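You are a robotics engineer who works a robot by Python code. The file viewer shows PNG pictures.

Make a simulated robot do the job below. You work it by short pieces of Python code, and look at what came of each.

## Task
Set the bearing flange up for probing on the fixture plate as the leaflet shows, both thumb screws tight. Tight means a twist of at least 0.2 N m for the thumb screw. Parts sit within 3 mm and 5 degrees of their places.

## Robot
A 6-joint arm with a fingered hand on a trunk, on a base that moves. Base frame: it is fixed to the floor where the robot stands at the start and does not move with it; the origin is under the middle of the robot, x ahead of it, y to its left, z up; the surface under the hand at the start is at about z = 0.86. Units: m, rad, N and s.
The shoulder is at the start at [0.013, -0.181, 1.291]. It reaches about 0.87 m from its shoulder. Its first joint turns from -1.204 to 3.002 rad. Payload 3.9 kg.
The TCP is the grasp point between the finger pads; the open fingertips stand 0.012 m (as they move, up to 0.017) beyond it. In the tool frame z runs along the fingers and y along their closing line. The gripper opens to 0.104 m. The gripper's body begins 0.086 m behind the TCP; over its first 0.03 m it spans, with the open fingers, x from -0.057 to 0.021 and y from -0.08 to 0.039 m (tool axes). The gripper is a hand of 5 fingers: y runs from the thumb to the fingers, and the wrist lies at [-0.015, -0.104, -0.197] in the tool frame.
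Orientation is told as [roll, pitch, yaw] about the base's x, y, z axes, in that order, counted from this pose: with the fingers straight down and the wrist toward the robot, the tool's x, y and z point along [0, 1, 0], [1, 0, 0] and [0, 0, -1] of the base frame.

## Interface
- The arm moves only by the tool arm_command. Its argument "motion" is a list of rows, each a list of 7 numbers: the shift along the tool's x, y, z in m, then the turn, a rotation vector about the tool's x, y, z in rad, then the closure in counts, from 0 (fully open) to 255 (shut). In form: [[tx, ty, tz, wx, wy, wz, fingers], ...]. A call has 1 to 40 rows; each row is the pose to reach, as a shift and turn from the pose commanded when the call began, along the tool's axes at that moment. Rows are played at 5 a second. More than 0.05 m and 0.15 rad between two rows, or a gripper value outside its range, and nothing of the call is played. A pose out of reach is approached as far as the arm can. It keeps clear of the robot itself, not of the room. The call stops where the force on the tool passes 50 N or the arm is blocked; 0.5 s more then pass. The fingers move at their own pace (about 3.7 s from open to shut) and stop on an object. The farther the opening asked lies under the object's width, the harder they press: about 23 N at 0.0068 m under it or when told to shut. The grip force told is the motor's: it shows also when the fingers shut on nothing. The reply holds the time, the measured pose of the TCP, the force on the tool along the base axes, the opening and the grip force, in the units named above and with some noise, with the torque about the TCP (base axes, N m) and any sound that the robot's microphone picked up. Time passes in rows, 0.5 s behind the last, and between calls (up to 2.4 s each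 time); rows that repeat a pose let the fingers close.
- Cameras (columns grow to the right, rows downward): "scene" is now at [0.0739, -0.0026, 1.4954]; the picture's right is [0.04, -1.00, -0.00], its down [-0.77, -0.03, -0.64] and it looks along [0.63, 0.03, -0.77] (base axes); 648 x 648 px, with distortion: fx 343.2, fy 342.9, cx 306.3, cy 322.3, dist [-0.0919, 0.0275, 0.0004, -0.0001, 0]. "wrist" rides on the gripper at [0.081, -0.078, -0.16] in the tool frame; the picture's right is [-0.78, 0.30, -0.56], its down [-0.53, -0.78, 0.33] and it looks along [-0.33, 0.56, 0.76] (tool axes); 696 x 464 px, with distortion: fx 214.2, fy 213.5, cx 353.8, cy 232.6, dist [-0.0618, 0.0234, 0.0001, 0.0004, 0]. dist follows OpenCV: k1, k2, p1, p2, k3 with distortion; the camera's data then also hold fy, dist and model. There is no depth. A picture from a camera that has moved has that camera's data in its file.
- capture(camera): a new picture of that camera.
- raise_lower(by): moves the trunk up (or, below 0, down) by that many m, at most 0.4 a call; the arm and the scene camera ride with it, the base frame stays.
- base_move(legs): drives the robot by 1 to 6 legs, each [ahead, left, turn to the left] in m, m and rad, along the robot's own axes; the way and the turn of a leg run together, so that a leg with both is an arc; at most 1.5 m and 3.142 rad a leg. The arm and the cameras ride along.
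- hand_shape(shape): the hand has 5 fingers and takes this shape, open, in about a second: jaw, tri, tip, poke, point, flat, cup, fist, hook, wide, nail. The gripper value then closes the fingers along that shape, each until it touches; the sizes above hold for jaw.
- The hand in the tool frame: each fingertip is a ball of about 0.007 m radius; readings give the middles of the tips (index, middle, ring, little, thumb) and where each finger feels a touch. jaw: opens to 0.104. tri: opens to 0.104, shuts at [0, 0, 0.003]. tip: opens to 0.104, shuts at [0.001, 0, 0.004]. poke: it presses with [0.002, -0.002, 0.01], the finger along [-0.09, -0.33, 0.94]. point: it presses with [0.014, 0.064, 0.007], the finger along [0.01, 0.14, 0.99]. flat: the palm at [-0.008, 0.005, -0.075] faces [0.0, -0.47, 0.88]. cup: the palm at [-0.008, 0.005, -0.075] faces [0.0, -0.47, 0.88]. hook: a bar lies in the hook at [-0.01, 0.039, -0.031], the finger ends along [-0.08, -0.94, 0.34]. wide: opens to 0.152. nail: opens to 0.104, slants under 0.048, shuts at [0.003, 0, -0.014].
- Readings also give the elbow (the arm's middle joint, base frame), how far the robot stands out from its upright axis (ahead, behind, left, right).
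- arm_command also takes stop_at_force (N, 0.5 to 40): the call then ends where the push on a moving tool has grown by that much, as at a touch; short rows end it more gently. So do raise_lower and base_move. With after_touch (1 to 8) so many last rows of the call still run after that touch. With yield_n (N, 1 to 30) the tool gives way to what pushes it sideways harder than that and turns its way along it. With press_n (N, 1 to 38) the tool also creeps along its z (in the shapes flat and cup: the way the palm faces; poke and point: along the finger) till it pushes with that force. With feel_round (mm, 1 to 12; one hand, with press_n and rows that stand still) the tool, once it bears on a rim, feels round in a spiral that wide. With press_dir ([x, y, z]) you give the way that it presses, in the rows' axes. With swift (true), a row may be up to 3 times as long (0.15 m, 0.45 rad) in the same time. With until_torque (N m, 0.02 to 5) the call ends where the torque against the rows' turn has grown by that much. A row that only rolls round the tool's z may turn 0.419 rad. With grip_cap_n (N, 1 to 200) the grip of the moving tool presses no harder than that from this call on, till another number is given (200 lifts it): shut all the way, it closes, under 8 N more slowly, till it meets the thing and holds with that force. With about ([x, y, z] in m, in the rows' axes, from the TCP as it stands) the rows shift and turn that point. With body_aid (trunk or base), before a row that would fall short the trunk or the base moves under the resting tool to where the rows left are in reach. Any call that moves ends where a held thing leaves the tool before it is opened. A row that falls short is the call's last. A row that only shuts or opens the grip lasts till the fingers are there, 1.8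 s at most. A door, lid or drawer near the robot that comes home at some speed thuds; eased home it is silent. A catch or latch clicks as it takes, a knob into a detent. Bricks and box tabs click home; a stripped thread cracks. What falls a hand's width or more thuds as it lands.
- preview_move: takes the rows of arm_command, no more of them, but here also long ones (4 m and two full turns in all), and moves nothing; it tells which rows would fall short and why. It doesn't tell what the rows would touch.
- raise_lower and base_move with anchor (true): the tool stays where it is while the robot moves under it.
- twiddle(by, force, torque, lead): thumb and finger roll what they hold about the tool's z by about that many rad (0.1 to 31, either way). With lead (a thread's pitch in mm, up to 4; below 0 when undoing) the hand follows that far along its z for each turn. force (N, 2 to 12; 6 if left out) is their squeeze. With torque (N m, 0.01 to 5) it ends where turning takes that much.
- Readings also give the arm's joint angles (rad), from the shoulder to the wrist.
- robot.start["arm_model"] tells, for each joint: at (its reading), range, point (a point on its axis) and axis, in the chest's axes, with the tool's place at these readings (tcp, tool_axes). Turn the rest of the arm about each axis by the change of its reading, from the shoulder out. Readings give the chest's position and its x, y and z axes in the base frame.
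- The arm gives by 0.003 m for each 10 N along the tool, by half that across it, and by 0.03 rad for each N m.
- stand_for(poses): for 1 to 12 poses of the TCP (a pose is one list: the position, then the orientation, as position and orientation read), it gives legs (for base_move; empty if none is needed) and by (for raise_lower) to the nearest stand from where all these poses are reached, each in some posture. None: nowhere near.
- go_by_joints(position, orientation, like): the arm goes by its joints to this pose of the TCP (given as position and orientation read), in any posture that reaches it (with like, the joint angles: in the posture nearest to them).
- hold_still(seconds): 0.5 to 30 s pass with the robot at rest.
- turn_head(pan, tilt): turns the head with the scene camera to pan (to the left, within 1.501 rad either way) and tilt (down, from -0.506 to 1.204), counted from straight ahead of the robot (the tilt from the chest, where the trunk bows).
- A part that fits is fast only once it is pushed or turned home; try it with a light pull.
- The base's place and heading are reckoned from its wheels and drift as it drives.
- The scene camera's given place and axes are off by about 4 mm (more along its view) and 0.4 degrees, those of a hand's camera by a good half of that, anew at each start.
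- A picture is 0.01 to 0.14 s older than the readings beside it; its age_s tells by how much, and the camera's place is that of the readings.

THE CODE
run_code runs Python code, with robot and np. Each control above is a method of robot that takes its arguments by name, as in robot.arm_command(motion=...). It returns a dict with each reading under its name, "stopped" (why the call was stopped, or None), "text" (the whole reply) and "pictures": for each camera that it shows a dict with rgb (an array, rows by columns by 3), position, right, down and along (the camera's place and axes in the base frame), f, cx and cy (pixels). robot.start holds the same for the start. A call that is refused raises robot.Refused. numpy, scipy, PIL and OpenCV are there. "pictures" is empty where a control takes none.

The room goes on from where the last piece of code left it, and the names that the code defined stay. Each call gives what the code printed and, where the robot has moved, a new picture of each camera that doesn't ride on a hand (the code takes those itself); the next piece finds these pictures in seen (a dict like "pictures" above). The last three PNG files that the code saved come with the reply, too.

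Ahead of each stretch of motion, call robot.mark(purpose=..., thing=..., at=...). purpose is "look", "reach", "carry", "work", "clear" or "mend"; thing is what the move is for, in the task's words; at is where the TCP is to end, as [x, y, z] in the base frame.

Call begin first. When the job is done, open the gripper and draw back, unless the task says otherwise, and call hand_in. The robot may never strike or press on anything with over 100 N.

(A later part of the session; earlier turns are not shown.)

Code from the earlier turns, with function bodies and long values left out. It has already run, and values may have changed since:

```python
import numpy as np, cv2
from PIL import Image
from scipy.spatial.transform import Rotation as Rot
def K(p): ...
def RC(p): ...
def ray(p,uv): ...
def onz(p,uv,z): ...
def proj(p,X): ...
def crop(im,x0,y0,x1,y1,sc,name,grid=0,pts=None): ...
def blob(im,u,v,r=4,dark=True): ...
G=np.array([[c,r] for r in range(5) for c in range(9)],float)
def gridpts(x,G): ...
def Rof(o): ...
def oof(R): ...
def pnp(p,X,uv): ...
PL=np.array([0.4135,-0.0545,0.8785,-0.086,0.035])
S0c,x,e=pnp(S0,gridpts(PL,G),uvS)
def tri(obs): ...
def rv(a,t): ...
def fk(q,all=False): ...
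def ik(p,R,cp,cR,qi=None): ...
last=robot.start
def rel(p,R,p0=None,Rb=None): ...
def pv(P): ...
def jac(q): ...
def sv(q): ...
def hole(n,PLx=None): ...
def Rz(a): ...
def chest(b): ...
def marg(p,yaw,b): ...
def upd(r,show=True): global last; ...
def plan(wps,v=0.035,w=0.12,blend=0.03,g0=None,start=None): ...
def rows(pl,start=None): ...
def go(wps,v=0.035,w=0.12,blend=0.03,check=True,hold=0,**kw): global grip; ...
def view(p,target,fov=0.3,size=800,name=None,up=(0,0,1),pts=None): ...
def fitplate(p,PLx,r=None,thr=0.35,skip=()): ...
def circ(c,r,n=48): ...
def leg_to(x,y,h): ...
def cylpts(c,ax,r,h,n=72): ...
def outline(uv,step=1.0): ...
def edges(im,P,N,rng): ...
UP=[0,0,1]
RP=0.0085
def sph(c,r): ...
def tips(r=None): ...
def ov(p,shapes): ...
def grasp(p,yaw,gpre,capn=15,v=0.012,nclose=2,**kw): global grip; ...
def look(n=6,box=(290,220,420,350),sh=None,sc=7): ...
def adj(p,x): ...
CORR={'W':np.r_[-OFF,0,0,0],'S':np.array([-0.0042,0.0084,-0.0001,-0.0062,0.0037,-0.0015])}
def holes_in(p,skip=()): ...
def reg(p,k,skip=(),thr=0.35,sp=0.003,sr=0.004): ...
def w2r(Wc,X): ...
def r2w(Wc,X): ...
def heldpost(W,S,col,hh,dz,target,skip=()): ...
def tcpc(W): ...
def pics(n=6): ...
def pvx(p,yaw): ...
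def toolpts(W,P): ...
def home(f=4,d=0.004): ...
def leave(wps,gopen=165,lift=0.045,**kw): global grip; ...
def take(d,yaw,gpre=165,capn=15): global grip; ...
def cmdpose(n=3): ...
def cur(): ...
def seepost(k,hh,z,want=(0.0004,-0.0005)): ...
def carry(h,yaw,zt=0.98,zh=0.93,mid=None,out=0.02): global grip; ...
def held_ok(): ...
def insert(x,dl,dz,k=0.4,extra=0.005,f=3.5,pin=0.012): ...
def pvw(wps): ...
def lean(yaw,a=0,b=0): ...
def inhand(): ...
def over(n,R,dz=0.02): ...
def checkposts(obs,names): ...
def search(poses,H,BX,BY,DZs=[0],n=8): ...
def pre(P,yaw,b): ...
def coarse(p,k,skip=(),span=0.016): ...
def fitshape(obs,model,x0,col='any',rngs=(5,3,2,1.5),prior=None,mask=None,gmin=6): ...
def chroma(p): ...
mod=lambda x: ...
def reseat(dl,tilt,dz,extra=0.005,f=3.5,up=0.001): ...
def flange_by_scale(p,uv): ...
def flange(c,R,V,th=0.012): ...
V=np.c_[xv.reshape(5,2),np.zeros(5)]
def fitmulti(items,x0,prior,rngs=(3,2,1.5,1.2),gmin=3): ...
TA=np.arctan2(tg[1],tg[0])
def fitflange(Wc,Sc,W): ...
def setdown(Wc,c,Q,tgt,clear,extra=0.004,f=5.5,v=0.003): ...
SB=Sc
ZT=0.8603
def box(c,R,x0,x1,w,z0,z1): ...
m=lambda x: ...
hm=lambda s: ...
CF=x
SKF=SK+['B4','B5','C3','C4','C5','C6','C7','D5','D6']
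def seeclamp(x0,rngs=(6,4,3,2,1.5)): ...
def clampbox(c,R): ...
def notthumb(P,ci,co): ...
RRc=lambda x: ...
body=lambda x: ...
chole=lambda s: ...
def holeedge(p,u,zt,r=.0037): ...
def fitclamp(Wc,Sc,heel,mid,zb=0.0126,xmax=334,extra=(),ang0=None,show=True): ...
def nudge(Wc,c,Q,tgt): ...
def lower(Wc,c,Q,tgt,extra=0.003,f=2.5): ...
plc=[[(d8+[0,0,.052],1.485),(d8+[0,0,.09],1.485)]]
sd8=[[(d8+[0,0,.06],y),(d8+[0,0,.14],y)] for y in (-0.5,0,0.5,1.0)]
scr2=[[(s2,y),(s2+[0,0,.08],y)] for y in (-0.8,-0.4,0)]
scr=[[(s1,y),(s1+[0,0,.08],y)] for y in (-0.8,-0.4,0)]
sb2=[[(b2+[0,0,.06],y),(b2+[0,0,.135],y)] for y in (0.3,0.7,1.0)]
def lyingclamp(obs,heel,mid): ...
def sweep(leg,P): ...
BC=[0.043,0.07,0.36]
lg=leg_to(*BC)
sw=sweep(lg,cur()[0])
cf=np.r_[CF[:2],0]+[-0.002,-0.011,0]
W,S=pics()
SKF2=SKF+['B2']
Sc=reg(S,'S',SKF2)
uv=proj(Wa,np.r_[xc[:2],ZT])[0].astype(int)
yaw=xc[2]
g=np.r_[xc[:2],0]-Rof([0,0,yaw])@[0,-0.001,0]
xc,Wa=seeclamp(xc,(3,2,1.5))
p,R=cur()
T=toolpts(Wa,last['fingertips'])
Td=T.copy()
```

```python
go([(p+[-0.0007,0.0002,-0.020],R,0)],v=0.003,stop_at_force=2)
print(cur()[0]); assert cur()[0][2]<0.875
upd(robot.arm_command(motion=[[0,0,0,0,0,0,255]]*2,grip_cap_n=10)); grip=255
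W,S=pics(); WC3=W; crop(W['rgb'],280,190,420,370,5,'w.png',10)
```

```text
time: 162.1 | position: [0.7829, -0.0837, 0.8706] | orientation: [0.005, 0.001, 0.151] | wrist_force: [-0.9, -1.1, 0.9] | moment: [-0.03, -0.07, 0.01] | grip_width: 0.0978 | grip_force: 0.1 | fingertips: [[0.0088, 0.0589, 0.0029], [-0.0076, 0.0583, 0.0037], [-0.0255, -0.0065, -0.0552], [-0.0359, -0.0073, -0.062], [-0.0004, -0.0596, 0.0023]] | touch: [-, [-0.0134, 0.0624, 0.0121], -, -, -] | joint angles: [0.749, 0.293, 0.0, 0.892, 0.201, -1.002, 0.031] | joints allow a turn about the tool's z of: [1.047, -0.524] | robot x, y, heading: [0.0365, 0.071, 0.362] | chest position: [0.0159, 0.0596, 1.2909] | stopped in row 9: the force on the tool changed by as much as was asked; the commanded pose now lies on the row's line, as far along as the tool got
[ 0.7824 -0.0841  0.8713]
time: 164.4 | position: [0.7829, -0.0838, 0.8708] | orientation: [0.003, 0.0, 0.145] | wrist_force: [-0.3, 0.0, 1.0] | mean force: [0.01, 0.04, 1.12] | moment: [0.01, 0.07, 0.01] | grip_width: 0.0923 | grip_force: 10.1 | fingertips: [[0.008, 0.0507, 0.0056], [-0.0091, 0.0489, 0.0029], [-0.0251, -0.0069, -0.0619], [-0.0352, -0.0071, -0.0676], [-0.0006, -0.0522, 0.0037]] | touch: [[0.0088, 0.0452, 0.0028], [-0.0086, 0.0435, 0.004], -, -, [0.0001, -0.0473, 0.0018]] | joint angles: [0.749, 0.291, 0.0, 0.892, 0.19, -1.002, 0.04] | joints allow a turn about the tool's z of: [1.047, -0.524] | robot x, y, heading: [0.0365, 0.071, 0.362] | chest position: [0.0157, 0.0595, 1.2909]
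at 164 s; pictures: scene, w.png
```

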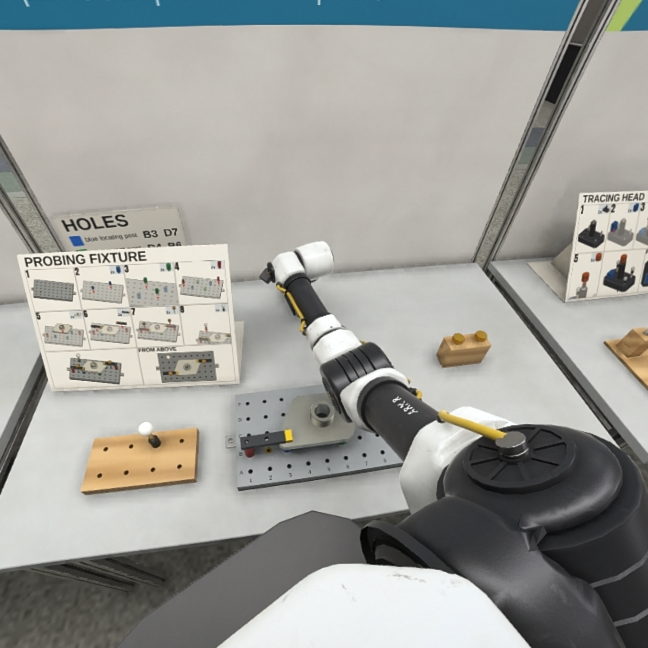

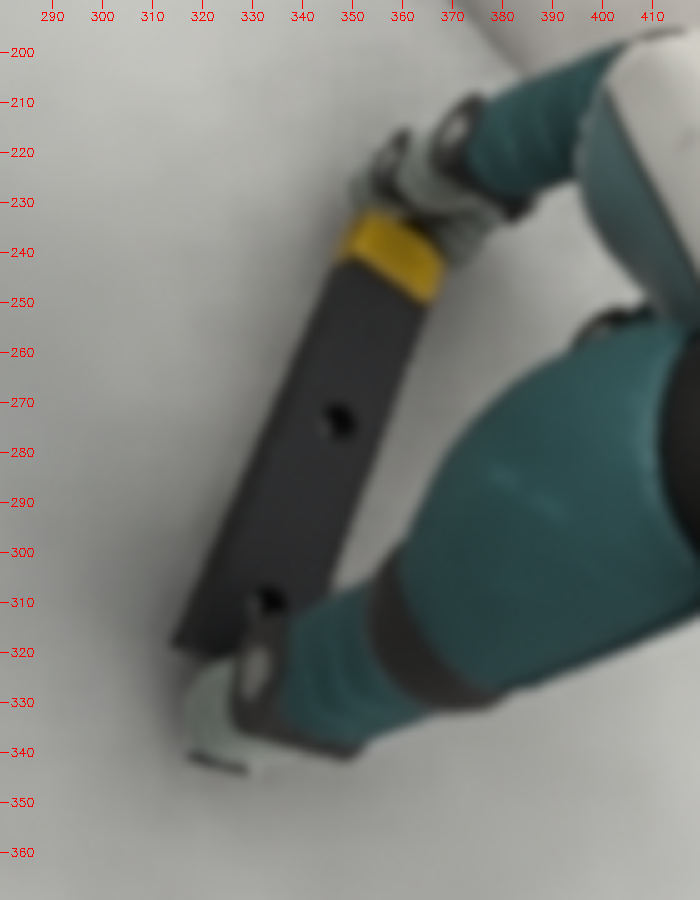

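```python
OFF=np.array([-0.005,-0.009,0]); h=hole('D8')+OFF
robot.mark(purpose='carry',thing='second clamp',at=[h[0],h[1],0.931])
p,R=cur()
upd(robot.arm_command(motion=rows([(p+[0,0,a],R,255) for a in (0.002,0.006,0.012,0.018)])))
W,S=pics(); WC4=W; out=[]
br=lambda P,ci,co:(co.mean(1)>ci.mean(1)+12)
for Wq in (WC3,WC4):
    pt,Rt=tcpc(Wq)
    x,e,D=fitmulti([(Wq,body,1,br),(Wq,chole(0),1,notthumb),(Wq,chole(-.035),.5,notthumb)],np.r_[pt+Rt@[0,-.001,.0115],0,0,yaw],[.005,.005,.0005,.05,.05,.1])
    print(Rt.T@(x[:3]-pt),x[3:],e); out.append(crop(Wq['rgb'],300,215,390,345,7,'w.png',10,ov(Wq,[body(x),chole(0)(x),chole(-.035)(x)])))
Image.fromarray(np.hstack(out)).save('w.png')
BD=np.array([-0.125,0.065,0.25,0]); 
for by in (0.04,0.06,0.08,0.1):
  for dz in (0,0.05):
    b=np.array([-0.125,by,0.25,dz]); print(by,dz,[round(max(min(marg(pp,y,b)[0] for pp,y in a) for a in alts),2) for alts in (plc,scr2,scr,sd8,sb2)])
```

```text
time: 165.8 | position: [0.7821, -0.084, 0.8895] | orientation: [0.003, -0.003, 0.144] | wrist_force: [0.1, -1.2, -0.5] | moment: [0.0, -0.02, 0.0] | grip_width: 0.0923 | grip_force: 9.6 | fingertips: [[0.008, 0.0507, 0.0056], [-0.0091, 0.0489, 0.0029], [-0.0261, -0.0052, -0.065], [-0.0363, -0.0059, -0.0711], [-0.0006, -0.0522, 0.0037]] | touch: [[0.0093, 0.0447, 0.0017], [-0.0086, 0.0438, 0.0041], -, -, [0.0002, -0.0467, 0.0018]] | joint angles: [0.74, 0.298, 0.0, 0.963, 0.19, -1.059, 0.054] | joints allow a turn about the tool's z of: [1.047, -0.698] | robot x, y, heading: [0.0366, 0.071, 0.362] | chest position: [0.016, 0.0596, 1.2909]
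[ 0.001  -0.0024  0.0116] [-0.0009 -0.0057  0.1494] 0.5844693493526734
[ 0.0011 -0.0018  0.0115] [0.0116 0.0058 0.1385] 0.6496805502443124
0.04 0 [np.float64(0.98), np.float64(1.05), np.float64(1.36), np.float64(1.32), np.float64(-0.02)]
0.04 0.05 [np.float64(1.19), np.float64(1.14), np.float64(1.46), np.float64(1.62), np.float64(-0.03)]
0.06 0 [np.float64(0.84), np.float64(0.95), np.float64(1.25), np.float64(1.18), np.float64(0.12)]
0.06 0.05 [np.float64(1.06), np.float64(0.98), np.float64(1.35), np.float64(1.78), np.float64(0.36)]
0.08 0 [np.float64(0.72), np.float64(0.84), np.float64(1.15), np.float64(1.04), np.float64(0.13)]
0.08 0.05 [np.float64(0.94), np.float64(0.78), np.float64(1.2), np.float64(1.81), np.float64(0.78)]
0.1 0 [np.float64(0.62), np.float64(0.72), np.float64(1.04), np.float64(0.95), np.float64(0.47)]
0.1 0.05 [np.float64(0.84), np.float64(0.55), np.float64(1.04), np.float64(1.72), np.float64(1.08)]
at 166 s; pictures: scene, w.png
```

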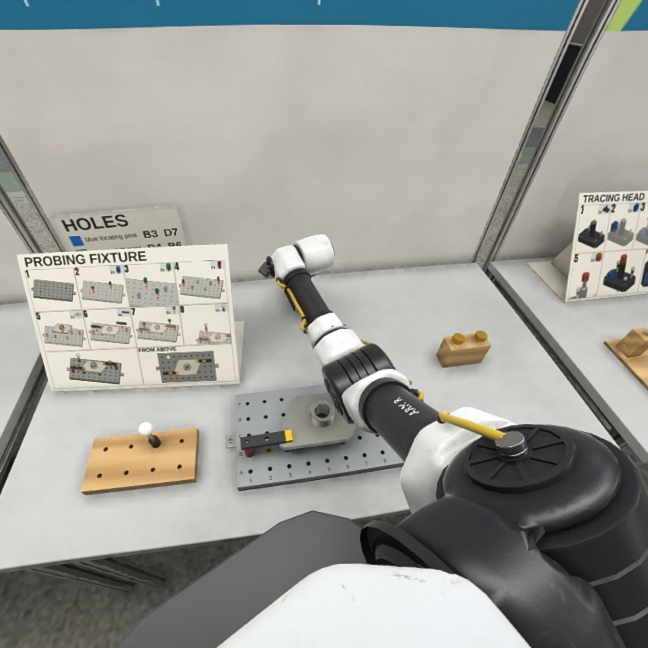

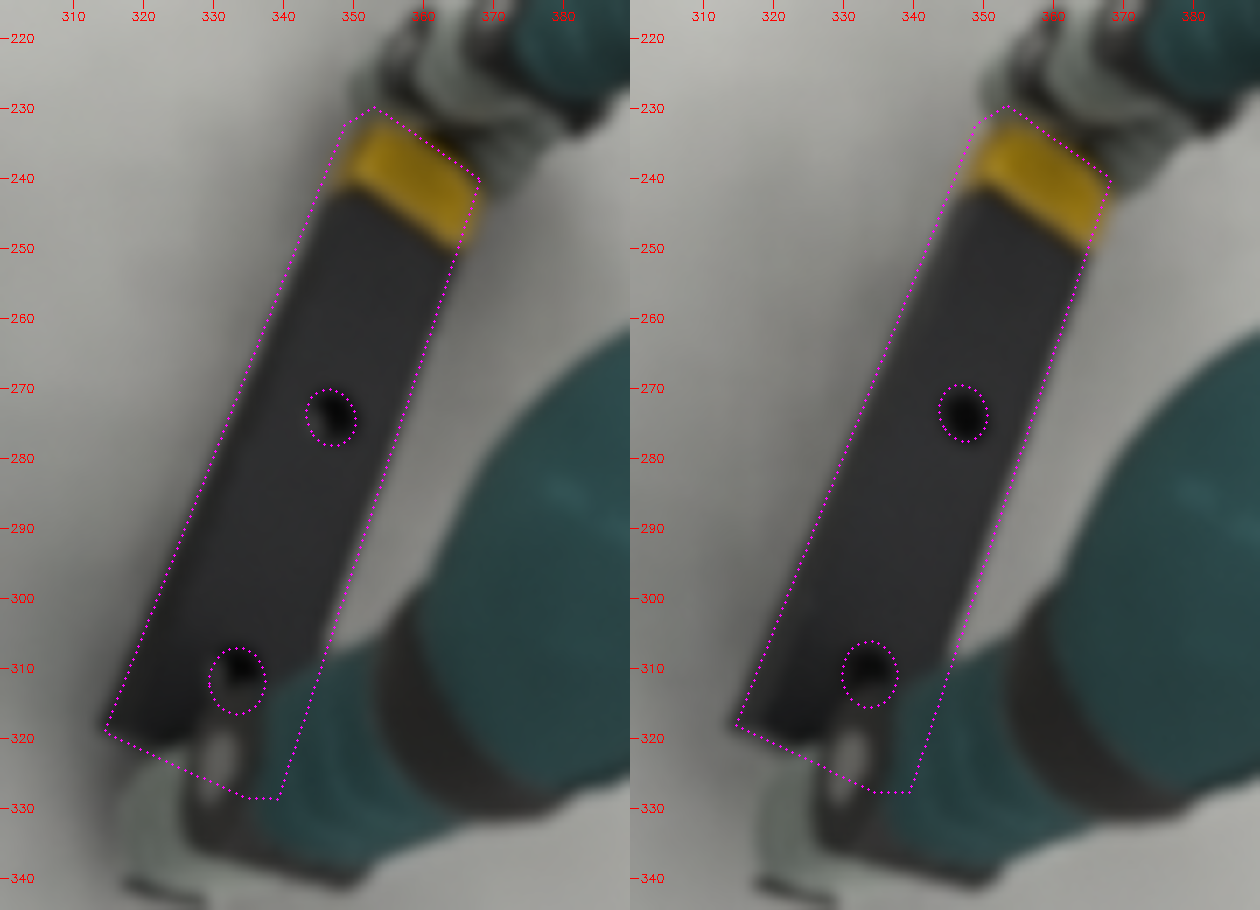

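```python
BD=np.array([-0.131,0.098,0.245])
P,yw=pre([h[0],h[1],0.975],1.48,BD); print(P,yw)
p,R=cur()
go([([p[0]-.005,p[1]-.003,0.935],R,255),([0.72,-0.11,0.972],0.65,255),(P,yw,255)],v=0.03,w=0.11,blend=0.02); held_ok()
upd(robot.base_move(legs=[leg_to(*BD)]))
W,S=pics(); CORR['W']=np.array([0.006,0.009,0,-.001,-.003,.006]); coarse(W,'W',SKF2); Wc=reg(W,'W',SKF2); coarse(S,'S',SKF2); Sc=reg(S,'S',SKF2)
crop(W['rgb'],130,60,480,440,3,'w.png',50,Wc['uv'])
```

```text
[ 0.6295 -0.1303  0.975 ] 1.597
time: 169.5 | position: [0.6308, -0.1313, 0.9747] | orientation: [-0.004, -0.002, 1.602] | wrist_force: [0.4, -0.9, -0.2] | moment: [0.01, 0.03, 0.0] | grip_width: 0.0933 | grip_force: 9.9 | fingertips: [[0.008, 0.0507, 0.0056], [-0.0091, 0.0487, 0.0036], [-0.0261, -0.0052, -0.065], [-0.0363, -0.0059, -0.0711], [-0.0003, -0.0527, 0.0037]] | touch: [[0.0093, 0.0444, 0.0018], [-0.0096, 0.0441, 0.0044], -, -, [-0.0001, -0.0469, 0.0019]] | joint angles: [0.569, 0.723, 0.0, 1.435, 1.318, -1.796, -1.119] | joints allow a turn about the tool's z of: [2.967, -0.175] | robot x, y, heading: [0.0365, 0.071, 0.362] | chest position: [0.016, 0.0574, 1.291]
time: 171.5 | position: [0.4353, -0.1688, 0.9762] | orientation: [-0.002, -0.003, 1.485] | wrist_force: [0.2, -0.2, 0.7] | moment: [0.02, -0.02, -0.02] | grip_width: 0.0934 | grip_force: 10.1 | fingertips: [[0.008, 0.0507, 0.0056], [-0.0091, 0.0487, 0.0036], [-0.0261, -0.0052, -0.065], [-0.0363, -0.0059, -0.0711], [-0.0003, -0.0527, 0.0037]] | touch: [[0.0092, 0.0443, 0.0022], [-0.0091, 0.0437, 0.0044], -, -, [-0.0002, -0.0469, 0.0019]] | joint angles: [0.567, 0.724, 0.0, 1.438, 1.318, -1.796, -1.117] | robot x, y, heading: [-0.1277, 0.0983, 0.242] | chest position: [-0.1533, 0.0901, 1.291]
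 reg W 13 [ 0.0053  0.0081 -0.0009  0.0009 -0.0016  0.0084] 0.109
 reg S 21 [ 0.0001  0.0036  0.0004 -0.0054  0.0029  0.0067] 0.093
at 171 s; pictures: scene, w.png
```

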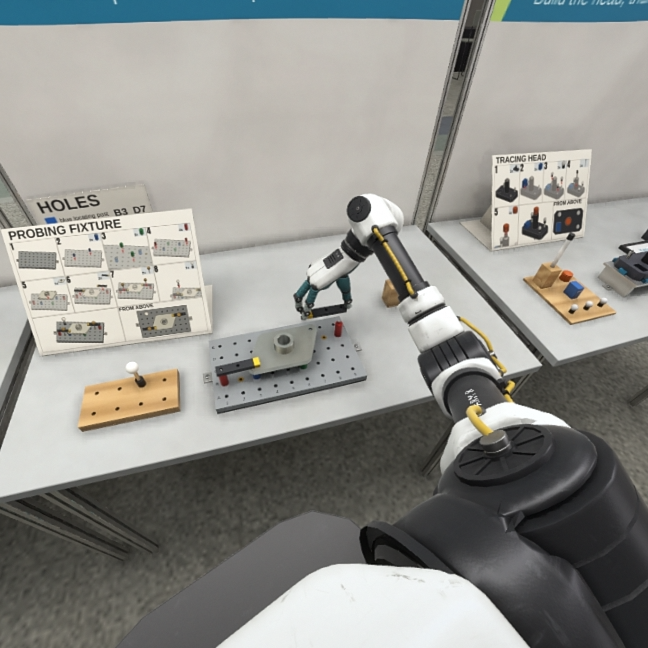

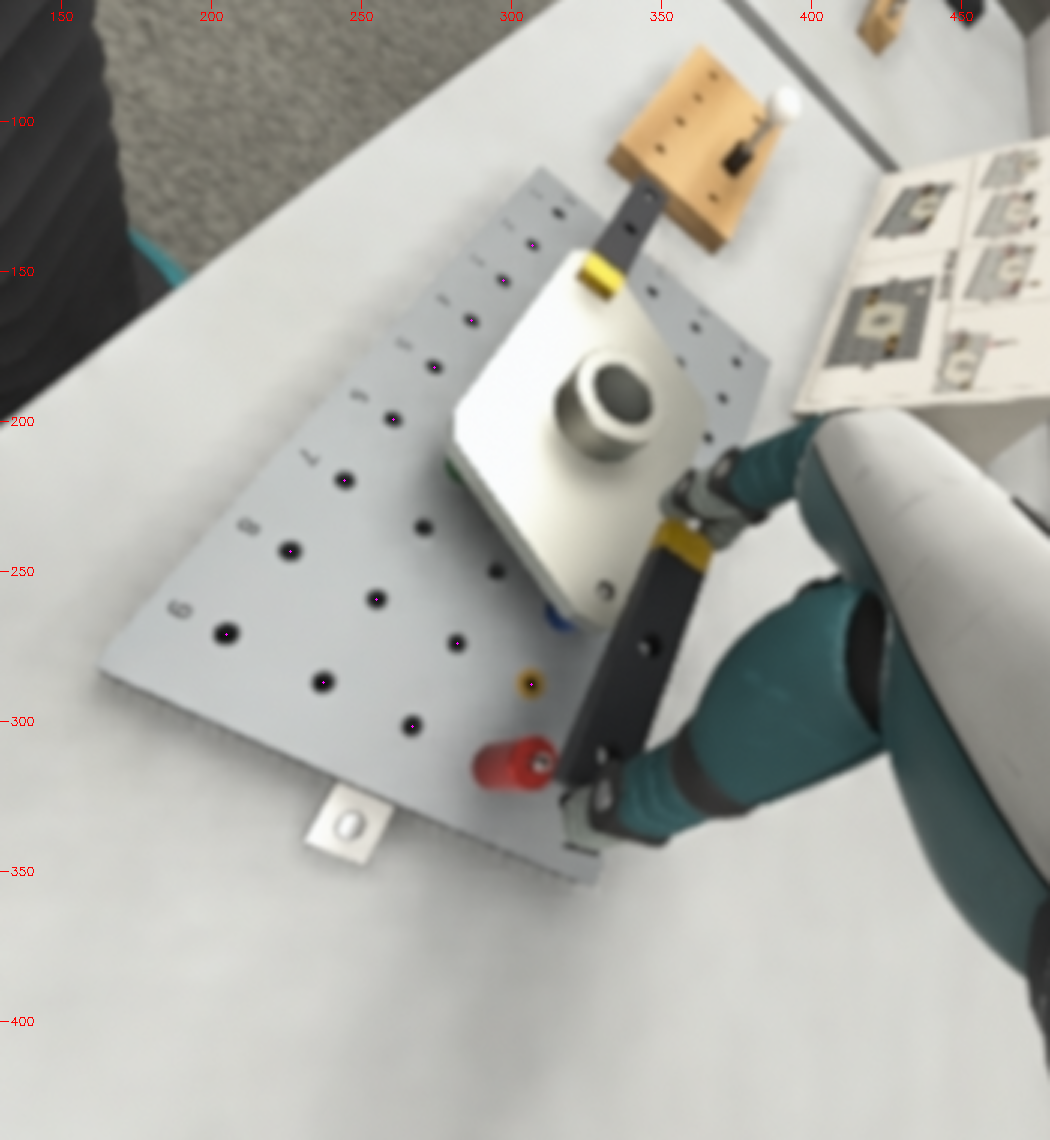

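```python
def fitclamp2(Wc,Sc,heel,mid,zb=0.0135):
    W=Wc['raw']; pt,Rt=tcpc(W); v=hole(mid)-hole(heel); ta=np.arctan2(v[1],v[0])
    c=r2w(Wc,pt+Rt@[.001,-.002,0])-[0,0,zb]
    bodyw=lambda x:box(x[:3],RRc(x),-.045-x[6],.043+x[6],.02+2*x[6],0,.008)
    holew=lambda s:(lambda x:circ([s,0,.008],x[7],24)@RRc(x).T+x[:3])
    nose=lambda x:box(x[:3],RRc(x),x[8],.043,.0205,.008,.0082)
    br=lambda P,ci,co:(co.mean(1)>ci.mean(1)+25)&(ci.mean(1)<90)&(np.abs(ci[:,0]-ci[:,1])<8)
    dk=lambda P,ci,co:(co.mean(1)>ci.mean(1)+8)
    yl=lambda P,ci,co:(ci[:,0]-ci[:,2]>45)&(co[:,0]-co[:,2]<30)
    it=[(Wc,bodyw,1,br),(Wc,holew(0),1.5,dk),(Wc,holew(-.035),1.,lambda P,ci,co:dk(P,ci,co)&(P[:,1]<310)),(Sc,bodyw,1.5,br),(Sc,holew(0),2,dk),(Wc,nose,.7,yl),(Sc,nose,1,yl)]
    x,e,D=fitmulti(it,np.r_[c,0,0,ta,0,.0034,.031],[.005,.005,.001,.05,.05,.1,.0005,.0003,.002],rngs=(3,2,1.5,1.2))
    Hh=np.array([[s,0,0] for s in (-.035,0)])@RRc(x).T+x[:3]
    print('clamp',x,round(e,2),'dyaw',round(ta-x[5],4),'zb',round(c[2]+zb-x[2],4)); print('hole bottoms - aims mm',((Hh-[hole(heel),hole(mid)]-[0,0,.04])*1000).round(1))
    sh=[bodyw(x),holew(0)(x),holew(-.035)(x),nose(x)]
    a=crop(W['rgb'],295,220,385,340,6,'w.png',10,ov(Wc,sh))
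    u,v=proj(Sc,x[:3])[0].astype(int); b=crop(Sc['rgb'],u-30,v-25,u+30,v+35,12,'w.png',10,ov(Sc,sh)); Image.fromarray(np.hstack([a,b])).save('w.png')
    return x,RRc(x),Hh,ta
xk,Rk,Hh,ta=fitclamp2(Wc,Sc,'D9','D8'); print(cur()[0],tcpc(W)[0],last['position'])
checkposts([Wc,Sc],dict(D9=.04)); WK2,SK2=Wc,Sc
```

```text
clamp [ 0.4392 -0.1624  0.963   0.0316  0.0206  1.4942  0.0001  0.0036  0.0323] 0.19 dyaw -0.0094 zb 0.0133
hole bottoms - aims mm [[ 0.2 -0.3 43.5]
 [-0.1 -0.3 44.5]]
[ 0.4362 -0.1699  0.9746] [ 0.4352 -0.1694  0.9771] [0.4353, -0.1688, 0.9762]
D9 [ 0.1 -0.2 -0.5] 0.15
at 171 s; pictures: scene, w.png
```

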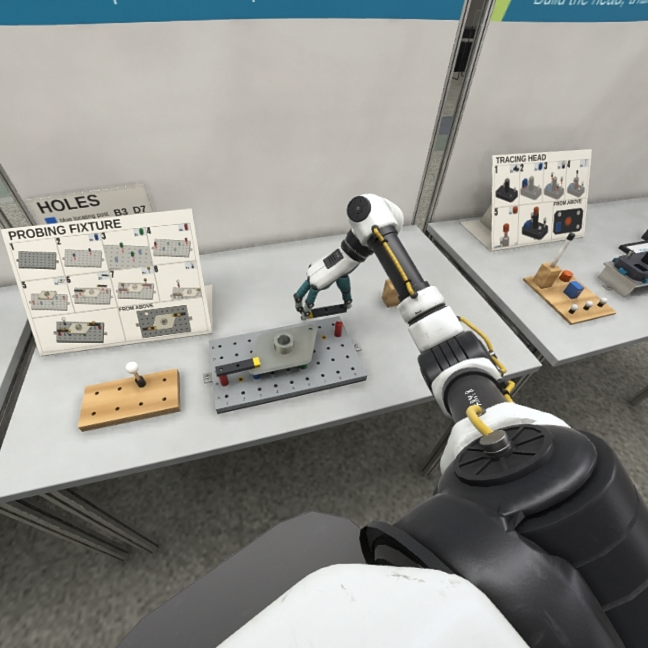

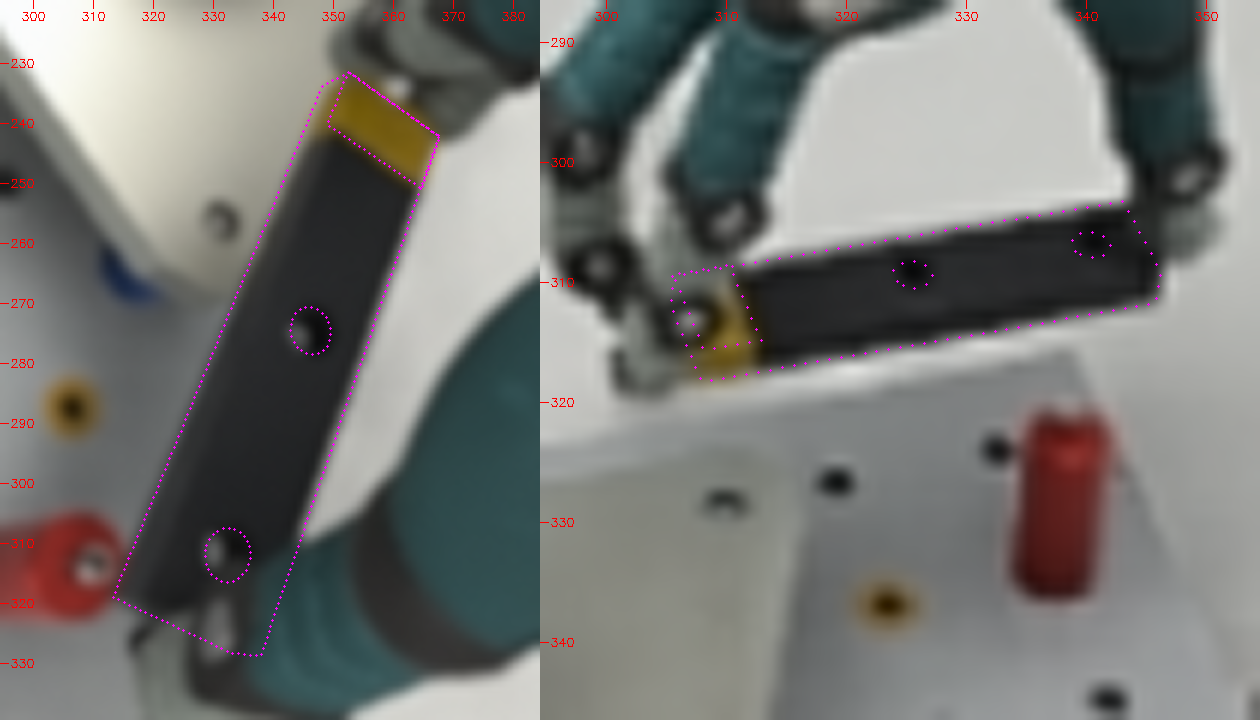

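```python
p,R=cur(); Q=Rot.from_rotvec(0.8*Rot.from_matrix(Rz(ta)@Rk.T).as_rotvec()).as_matrix()
arm=w2r(Wc,Hh[0])-tcpc(W)[0]; dl=hole('D9')+[0,0,.0125]-Hh[0]
go([(p+arm-Q@arm+dl+[-0.0005,0.0004,0],Q@R,255)],v=0.008)
W,S=pics(); Wc=reg(W,'W',SKF2); Sc=reg(S,'S',SKF2); xk,Rk,Hh,ta=fitclamp2(Wc,Sc,'D9','D8'); print(cur()[0],tcpc(W)[0],last['position'])
```

```text
time: 174.0 | position: [0.4361, -0.1698, 0.9278] | orientation: [-0.035, -0.038, 1.479] | wrist_force: [-4.1, -9.4, 45.1] | moment: [1.9, 0.03, 0.21] | grip_width: 0.0909 | grip_force: 9.2 | fingertips: [[0.0087, 0.053, 0.0049], [-0.0084, 0.0495, 0.002], [-0.0261, -0.0052, -0.065], [-0.0363, -0.0059, -0.0711], [-0.0005, -0.052, 0.0025]] | touch: [[0.0104, 0.0531, 0.0085], [-0.0053, 0.0479, 0.0078], -, -, [0.0008, -0.0458, -0.0026]] | joint angles: [0.525, 0.684, 0.0, 1.335, 1.288, -1.691, -1.25] | joints allow a turn about the tool's z of: [3.316, -0.524] | robot x, y, heading: [-0.1276, 0.0981, 0.242] | chest position: [-0.1588, 0.0898, 1.2916]
 reg W 14 [ 0.0051  0.0087 -0.0004  0.0015 -0.0033  0.0069] 0.108
 reg S 19 [-0.0003  0.0046  0.0005 -0.0065  0.0027  0.0061] 0.076
clamp [ 0.4416 -0.1593  0.9175  0.0445  0.0197  1.5127  0.      0.0031  0.0322] 0.38 dyaw -0.0279 zb 0.0105
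hole bottoms - aims mm [[ 3.2  2.8 -2.6]
 [ 2.2  2.9 -1. ]]
[ 0.4354 -0.1688  0.9028] [ 0.4358 -0.1694  0.928 ] [0.4361, -0.1698, 0.9278]
at 174 s; pictures: scene, w.png
```

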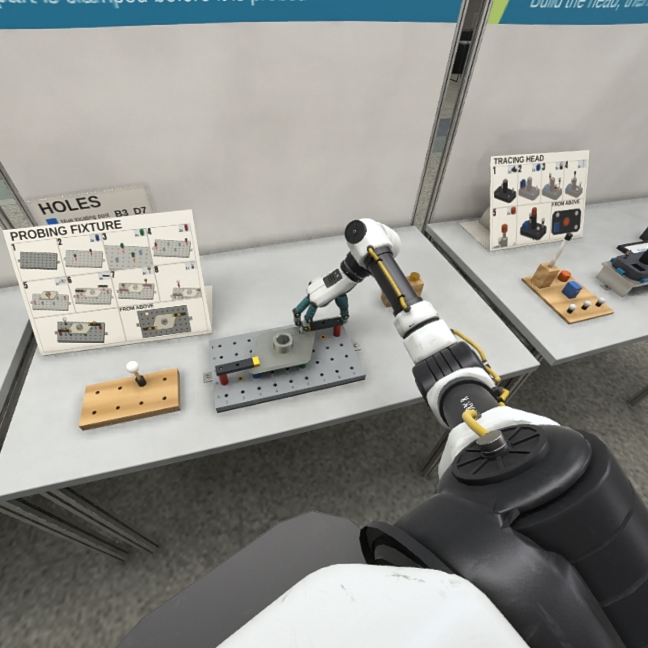

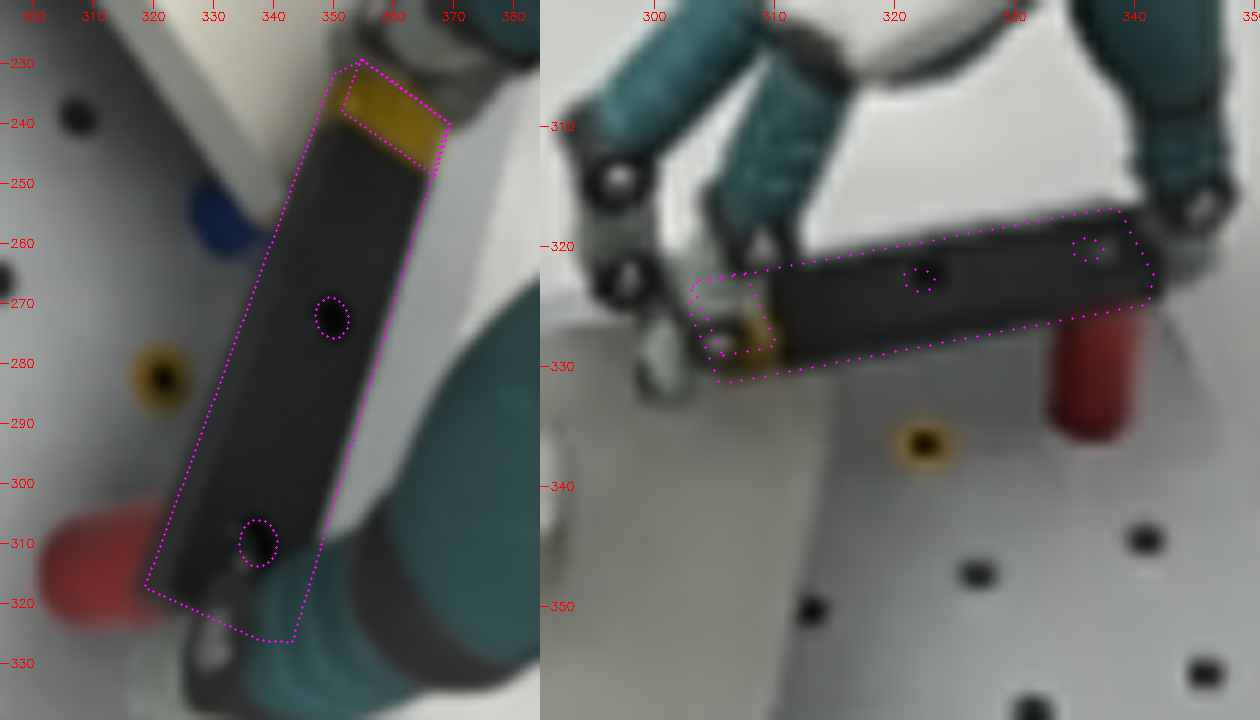

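```python
p,R=cur()
robot.mark(purpose='mend',thing='second clamp',at=[p[0],p[1],0.9285])
go([([p[0],p[1],0.9285],R,255)],v=0.008)
W,S=pics(); Wc=reg(W,'W',SKF2); Sc=reg(S,'S',SKF2); xk,Rk,Hh,ta=fitclamp2(Wc,Sc,'D9','D8',zb=0.009); print(cur()[0],tcpc(W)[0],last['position'])
FLs=flange(hole('C5')+[0,0,.04],Rz(TA),V); K1=clampbox(hole('B2')+[0,0,.04],Rz(-0.086-np.pi/2))
crop(W['rgb'],200,70,440,370,3,'w2.png',50,ov(Wc,[FLs,K1,cylpts(hole('D9'),UP,RP,.04)]))
```

```text
time: 175.3 | position: [0.4352, -0.1696, 0.9307] | orientation: [-0.025, 0.004, 1.478] | wrist_force: [-1.1, 0.1, 4.4] | moment: [0.25, -0.01, 0.11] | grip_width: 0.0913 | grip_force: 9.8 | fingertips: [[0.0087, 0.053, 0.0049], [-0.0082, 0.0493, 0.0028], [-0.0261, -0.0052, -0.065], [-0.0363, -0.0059, -0.0711], [0.0013, -0.0518, 0.0027]] | touch: [[0.0096, 0.0483, 0.0034], [-0.0075, 0.0471, 0.0066], -, -, [0.0016, -0.0461, -0.002]] | joint angles: [0.51, 0.689, 0.0, 1.398, 1.262, -1.712, -1.197] | joints allow a turn about the tool's z of: [3.142, -0.349] | robot x, y, heading: [-0.1275, 0.0984, 0.242] | chest position: [-0.1519, 0.0896, 1.2909]
 reg W 13 [ 0.0039  0.0083  0.0003  0.0025 -0.0058  0.0083] 0.077
 reg S 19 [ 0.0004  0.004   0.0008 -0.0056  0.0036  0.0061] 0.1
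clamp [ 0.4389 -0.1613  0.923  -0.0596  0.08    1.4503 -0.0001  0.0031  0.0327] 0.16 dyaw 0.0345 zb 0.0088
hole bottoms - aims mm [[-1.5  1.   6.9]
 [-0.4  0.8  4.5]]
[ 0.4354 -0.1688  0.9284] [ 0.4365 -0.1691  0.9308] [0.4352, -0.1696, 0.9307]
at 175 s; pictures: scene, w.png, w2.png
```

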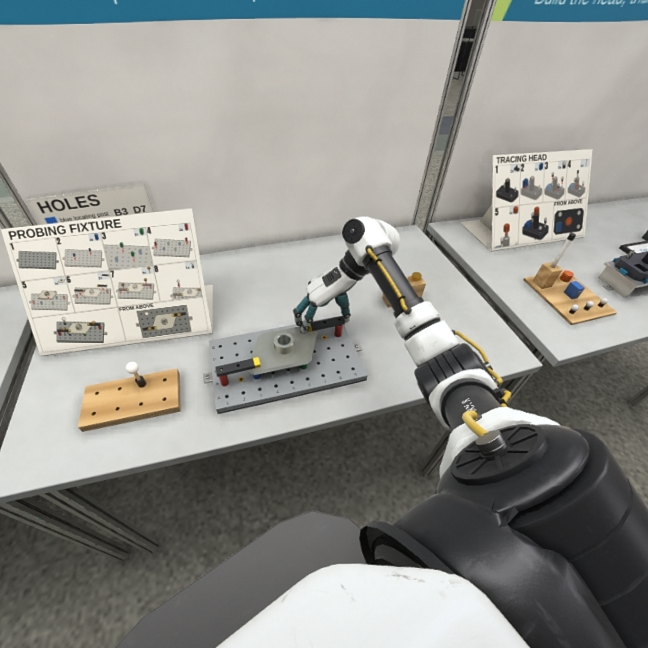

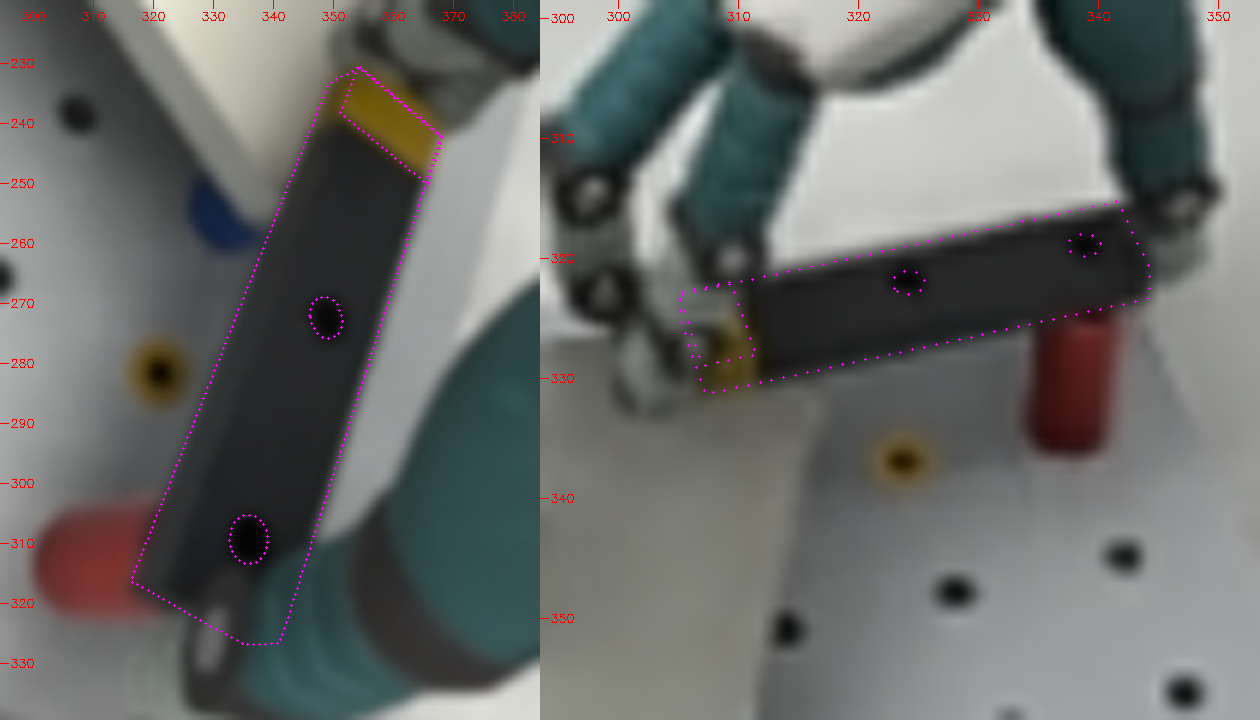

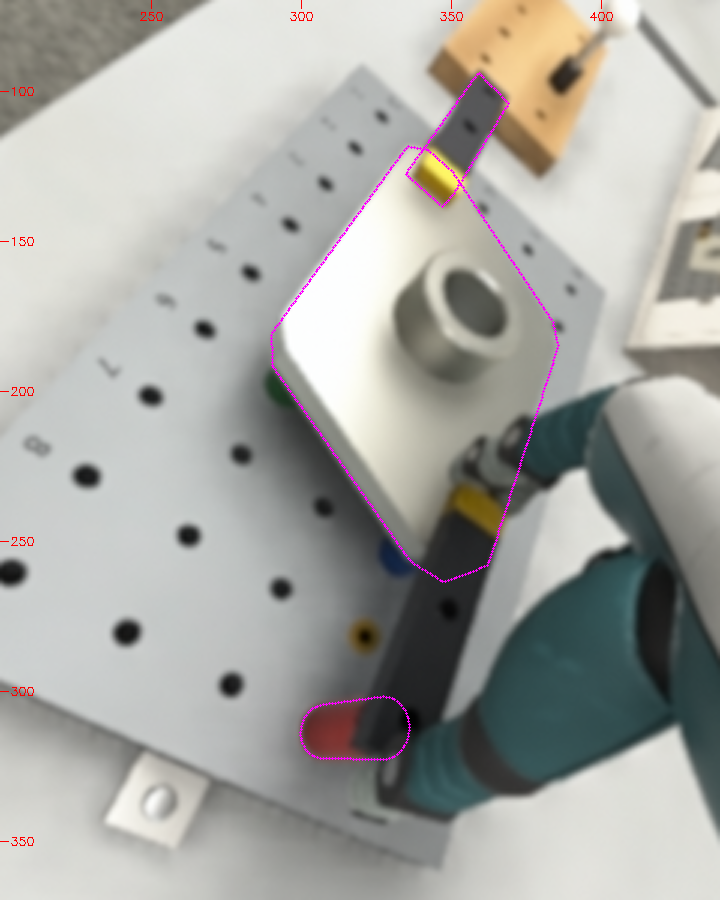

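```python
p,R=cur(); Q=Rot.from_rotvec([0,-0.035,0.028]).as_matrix(); arm=R@[0,-0.001,0.009]
l=arm-Q@arm+[0.0003,-0.0008,0.002]
upd(robot.arm_command(motion=rows([(p+l*[.3,.3,.9],Rot.from_rotvec(np.array([0,-0.035,0.028])*.3).as_matrix()@R,255),(p+l,Q@R,255)])))
W,S=pics(); Wc=reg(W,'W',SKF2); Sc=reg(S,'S',SKF2); xk,Rk,Hh,ta=fitclamp2(Wc,Sc,'D9','D8',zb=0.009); print(cur()[0],tcpc(W)[0],last['position'])
```

```text
time: 176.0 | position: [0.4354, -0.1689, 0.9312] | orientation: [-0.056, 0.017, 1.504] | wrist_force: [0.7, -0.1, 2.1] | moment: [0.09, -0.04, -0.03] | grip_width: 0.0914 | grip_force: 10.2 | fingertips: [[0.0073, 0.0515, 0.0047], [-0.0082, 0.0493, 0.0028], [-0.0261, -0.0052, -0.065], [-0.0363, -0.0059, -0.0711], [0.0013, -0.0518, 0.0027]] | touch: [[0.0082, 0.0478, 0.0035], [-0.0078, 0.0458, 0.0038], -, -, [0.0013, -0.0457, -0.0026]] | joint angles: [0.492, 0.695, 0.0, 1.431, 1.258, -1.707, -1.218] | joints allow a turn about the tool's z of: [3.316, -0.349] | robot x, y, heading: [-0.1275, 0.0983, 0.242] | chest position: [-0.1508, 0.0888, 1.2907]
 reg W 14 [ 0.006   0.0072  0.0002  0.0014 -0.0008  0.0078] 0.106
 reg S 19 [ 0.001   0.0034  0.0011 -0.0048  0.0044  0.0064] 0.087
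clamp [ 0.439  -0.1614  0.9233 -0.0625  0.0664  1.4715 -0.0001  0.0031  0.0323] 0.21 dyaw 0.0133 zb 0.0088
hole bottoms - aims mm [[-0.7  0.8  7.2]
 [-0.3  0.7  4.8]]
[ 0.4353 -0.1698  0.9306] [ 0.4347 -0.1681  0.9317] [0.4354, -0.1689, 0.9312]
at 176 s; pictures: scene, w.png
```

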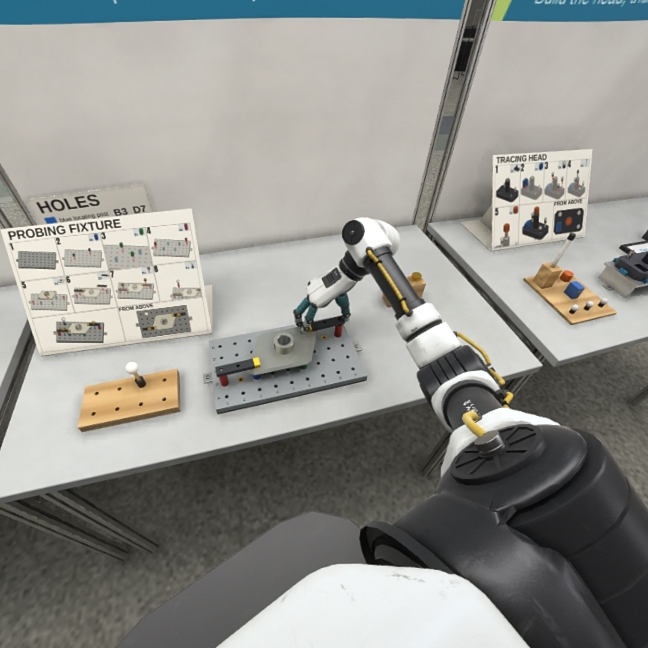

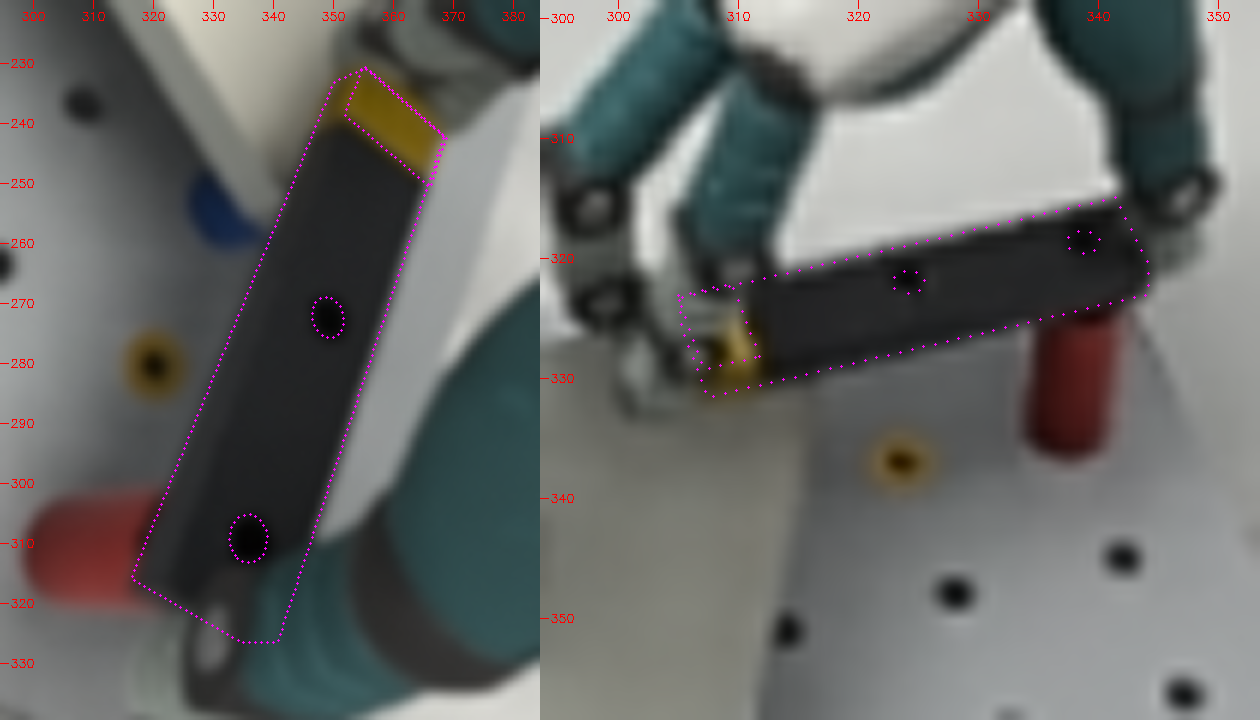

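```python
p,R=cur(); w=np.array([0.07,-0.006,0.009]); arm=R@[0,0.048,0.009]; pl=[]
for a,b in ((.15,.8),(.4,1),(.7,1),(1,1)):
    Q=Rot.from_rotvec(w*[a,a,b]).as_matrix(); pl.append((p+arm-Q@arm+np.array([0,-0.0006,0])*b,Q@R,255))
print(pl[-1][0]-p)
upd(robot.arm_command(motion=rows(pl),stop_at_force=4))
W,S=pics(); Wc=reg(W,'W',SKF2); Sc=reg(S,'S',SKF2); xk,Rk,Hh,ta=fitclamp2(Wc,Sc,'D9','D8',zb=0.009); print(cur()[0],tcpc(W)[0],last['position'])
```

```text
[ 0.0004 -0.0012 -0.0034]
time: 177.3 | position: [0.4354, -0.1722, 0.9285] | orientation: [-0.058, -0.052, 1.513] | wrist_force: [0.6, 0.8, 3.0] | moment: [0.05, -0.01, -0.03] | grip_width: 0.0916 | grip_force: 9.5 | fingertips: [[0.0073, 0.0515, 0.0047], [-0.0082, 0.0493, 0.0028], [-0.0261, -0.0052, -0.065], [-0.0363, -0.0059, -0.0711], [-0.0002, -0.0518, 0.0031]] | touch: [[0.0089, 0.0474, 0.0026], [-0.0079, 0.0453, 0.0029], -, -, [-0.0003, -0.0459, -0.0026]] | joint angles: [0.489, 0.719, 0.0, 1.382, 1.342, -1.674, -1.265] | joints allow a turn about the tool's z of: [3.142, -0.349] | robot x, y, heading: [-0.1275, 0.0982, 0.242] | chest position: [-0.1512, 0.0888, 1.2907]
 reg W 13 [ 0.0047  0.0075 -0.      0.0007 -0.0044  0.0077] 0.09
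 reg S 19 [ 0.0011  0.0033  0.0016 -0.0046  0.0048  0.0064] 0.092
clamp [ 0.4393 -0.163   0.9204 -0.0487  0.0296  1.4519 -0.0002  0.0032  0.0332] 0.21 dyaw 0.0329 zb 0.0086
hole bottoms - aims mm [[-1.2 -0.8  3.7]
 [-0.  -0.9  1.9]]
[ 0.4358 -0.1709  0.9271] [ 0.4358 -0.1703  0.9287] [0.4354, -0.1722, 0.9285]
at 177 s; pictures: scene, w.png
```

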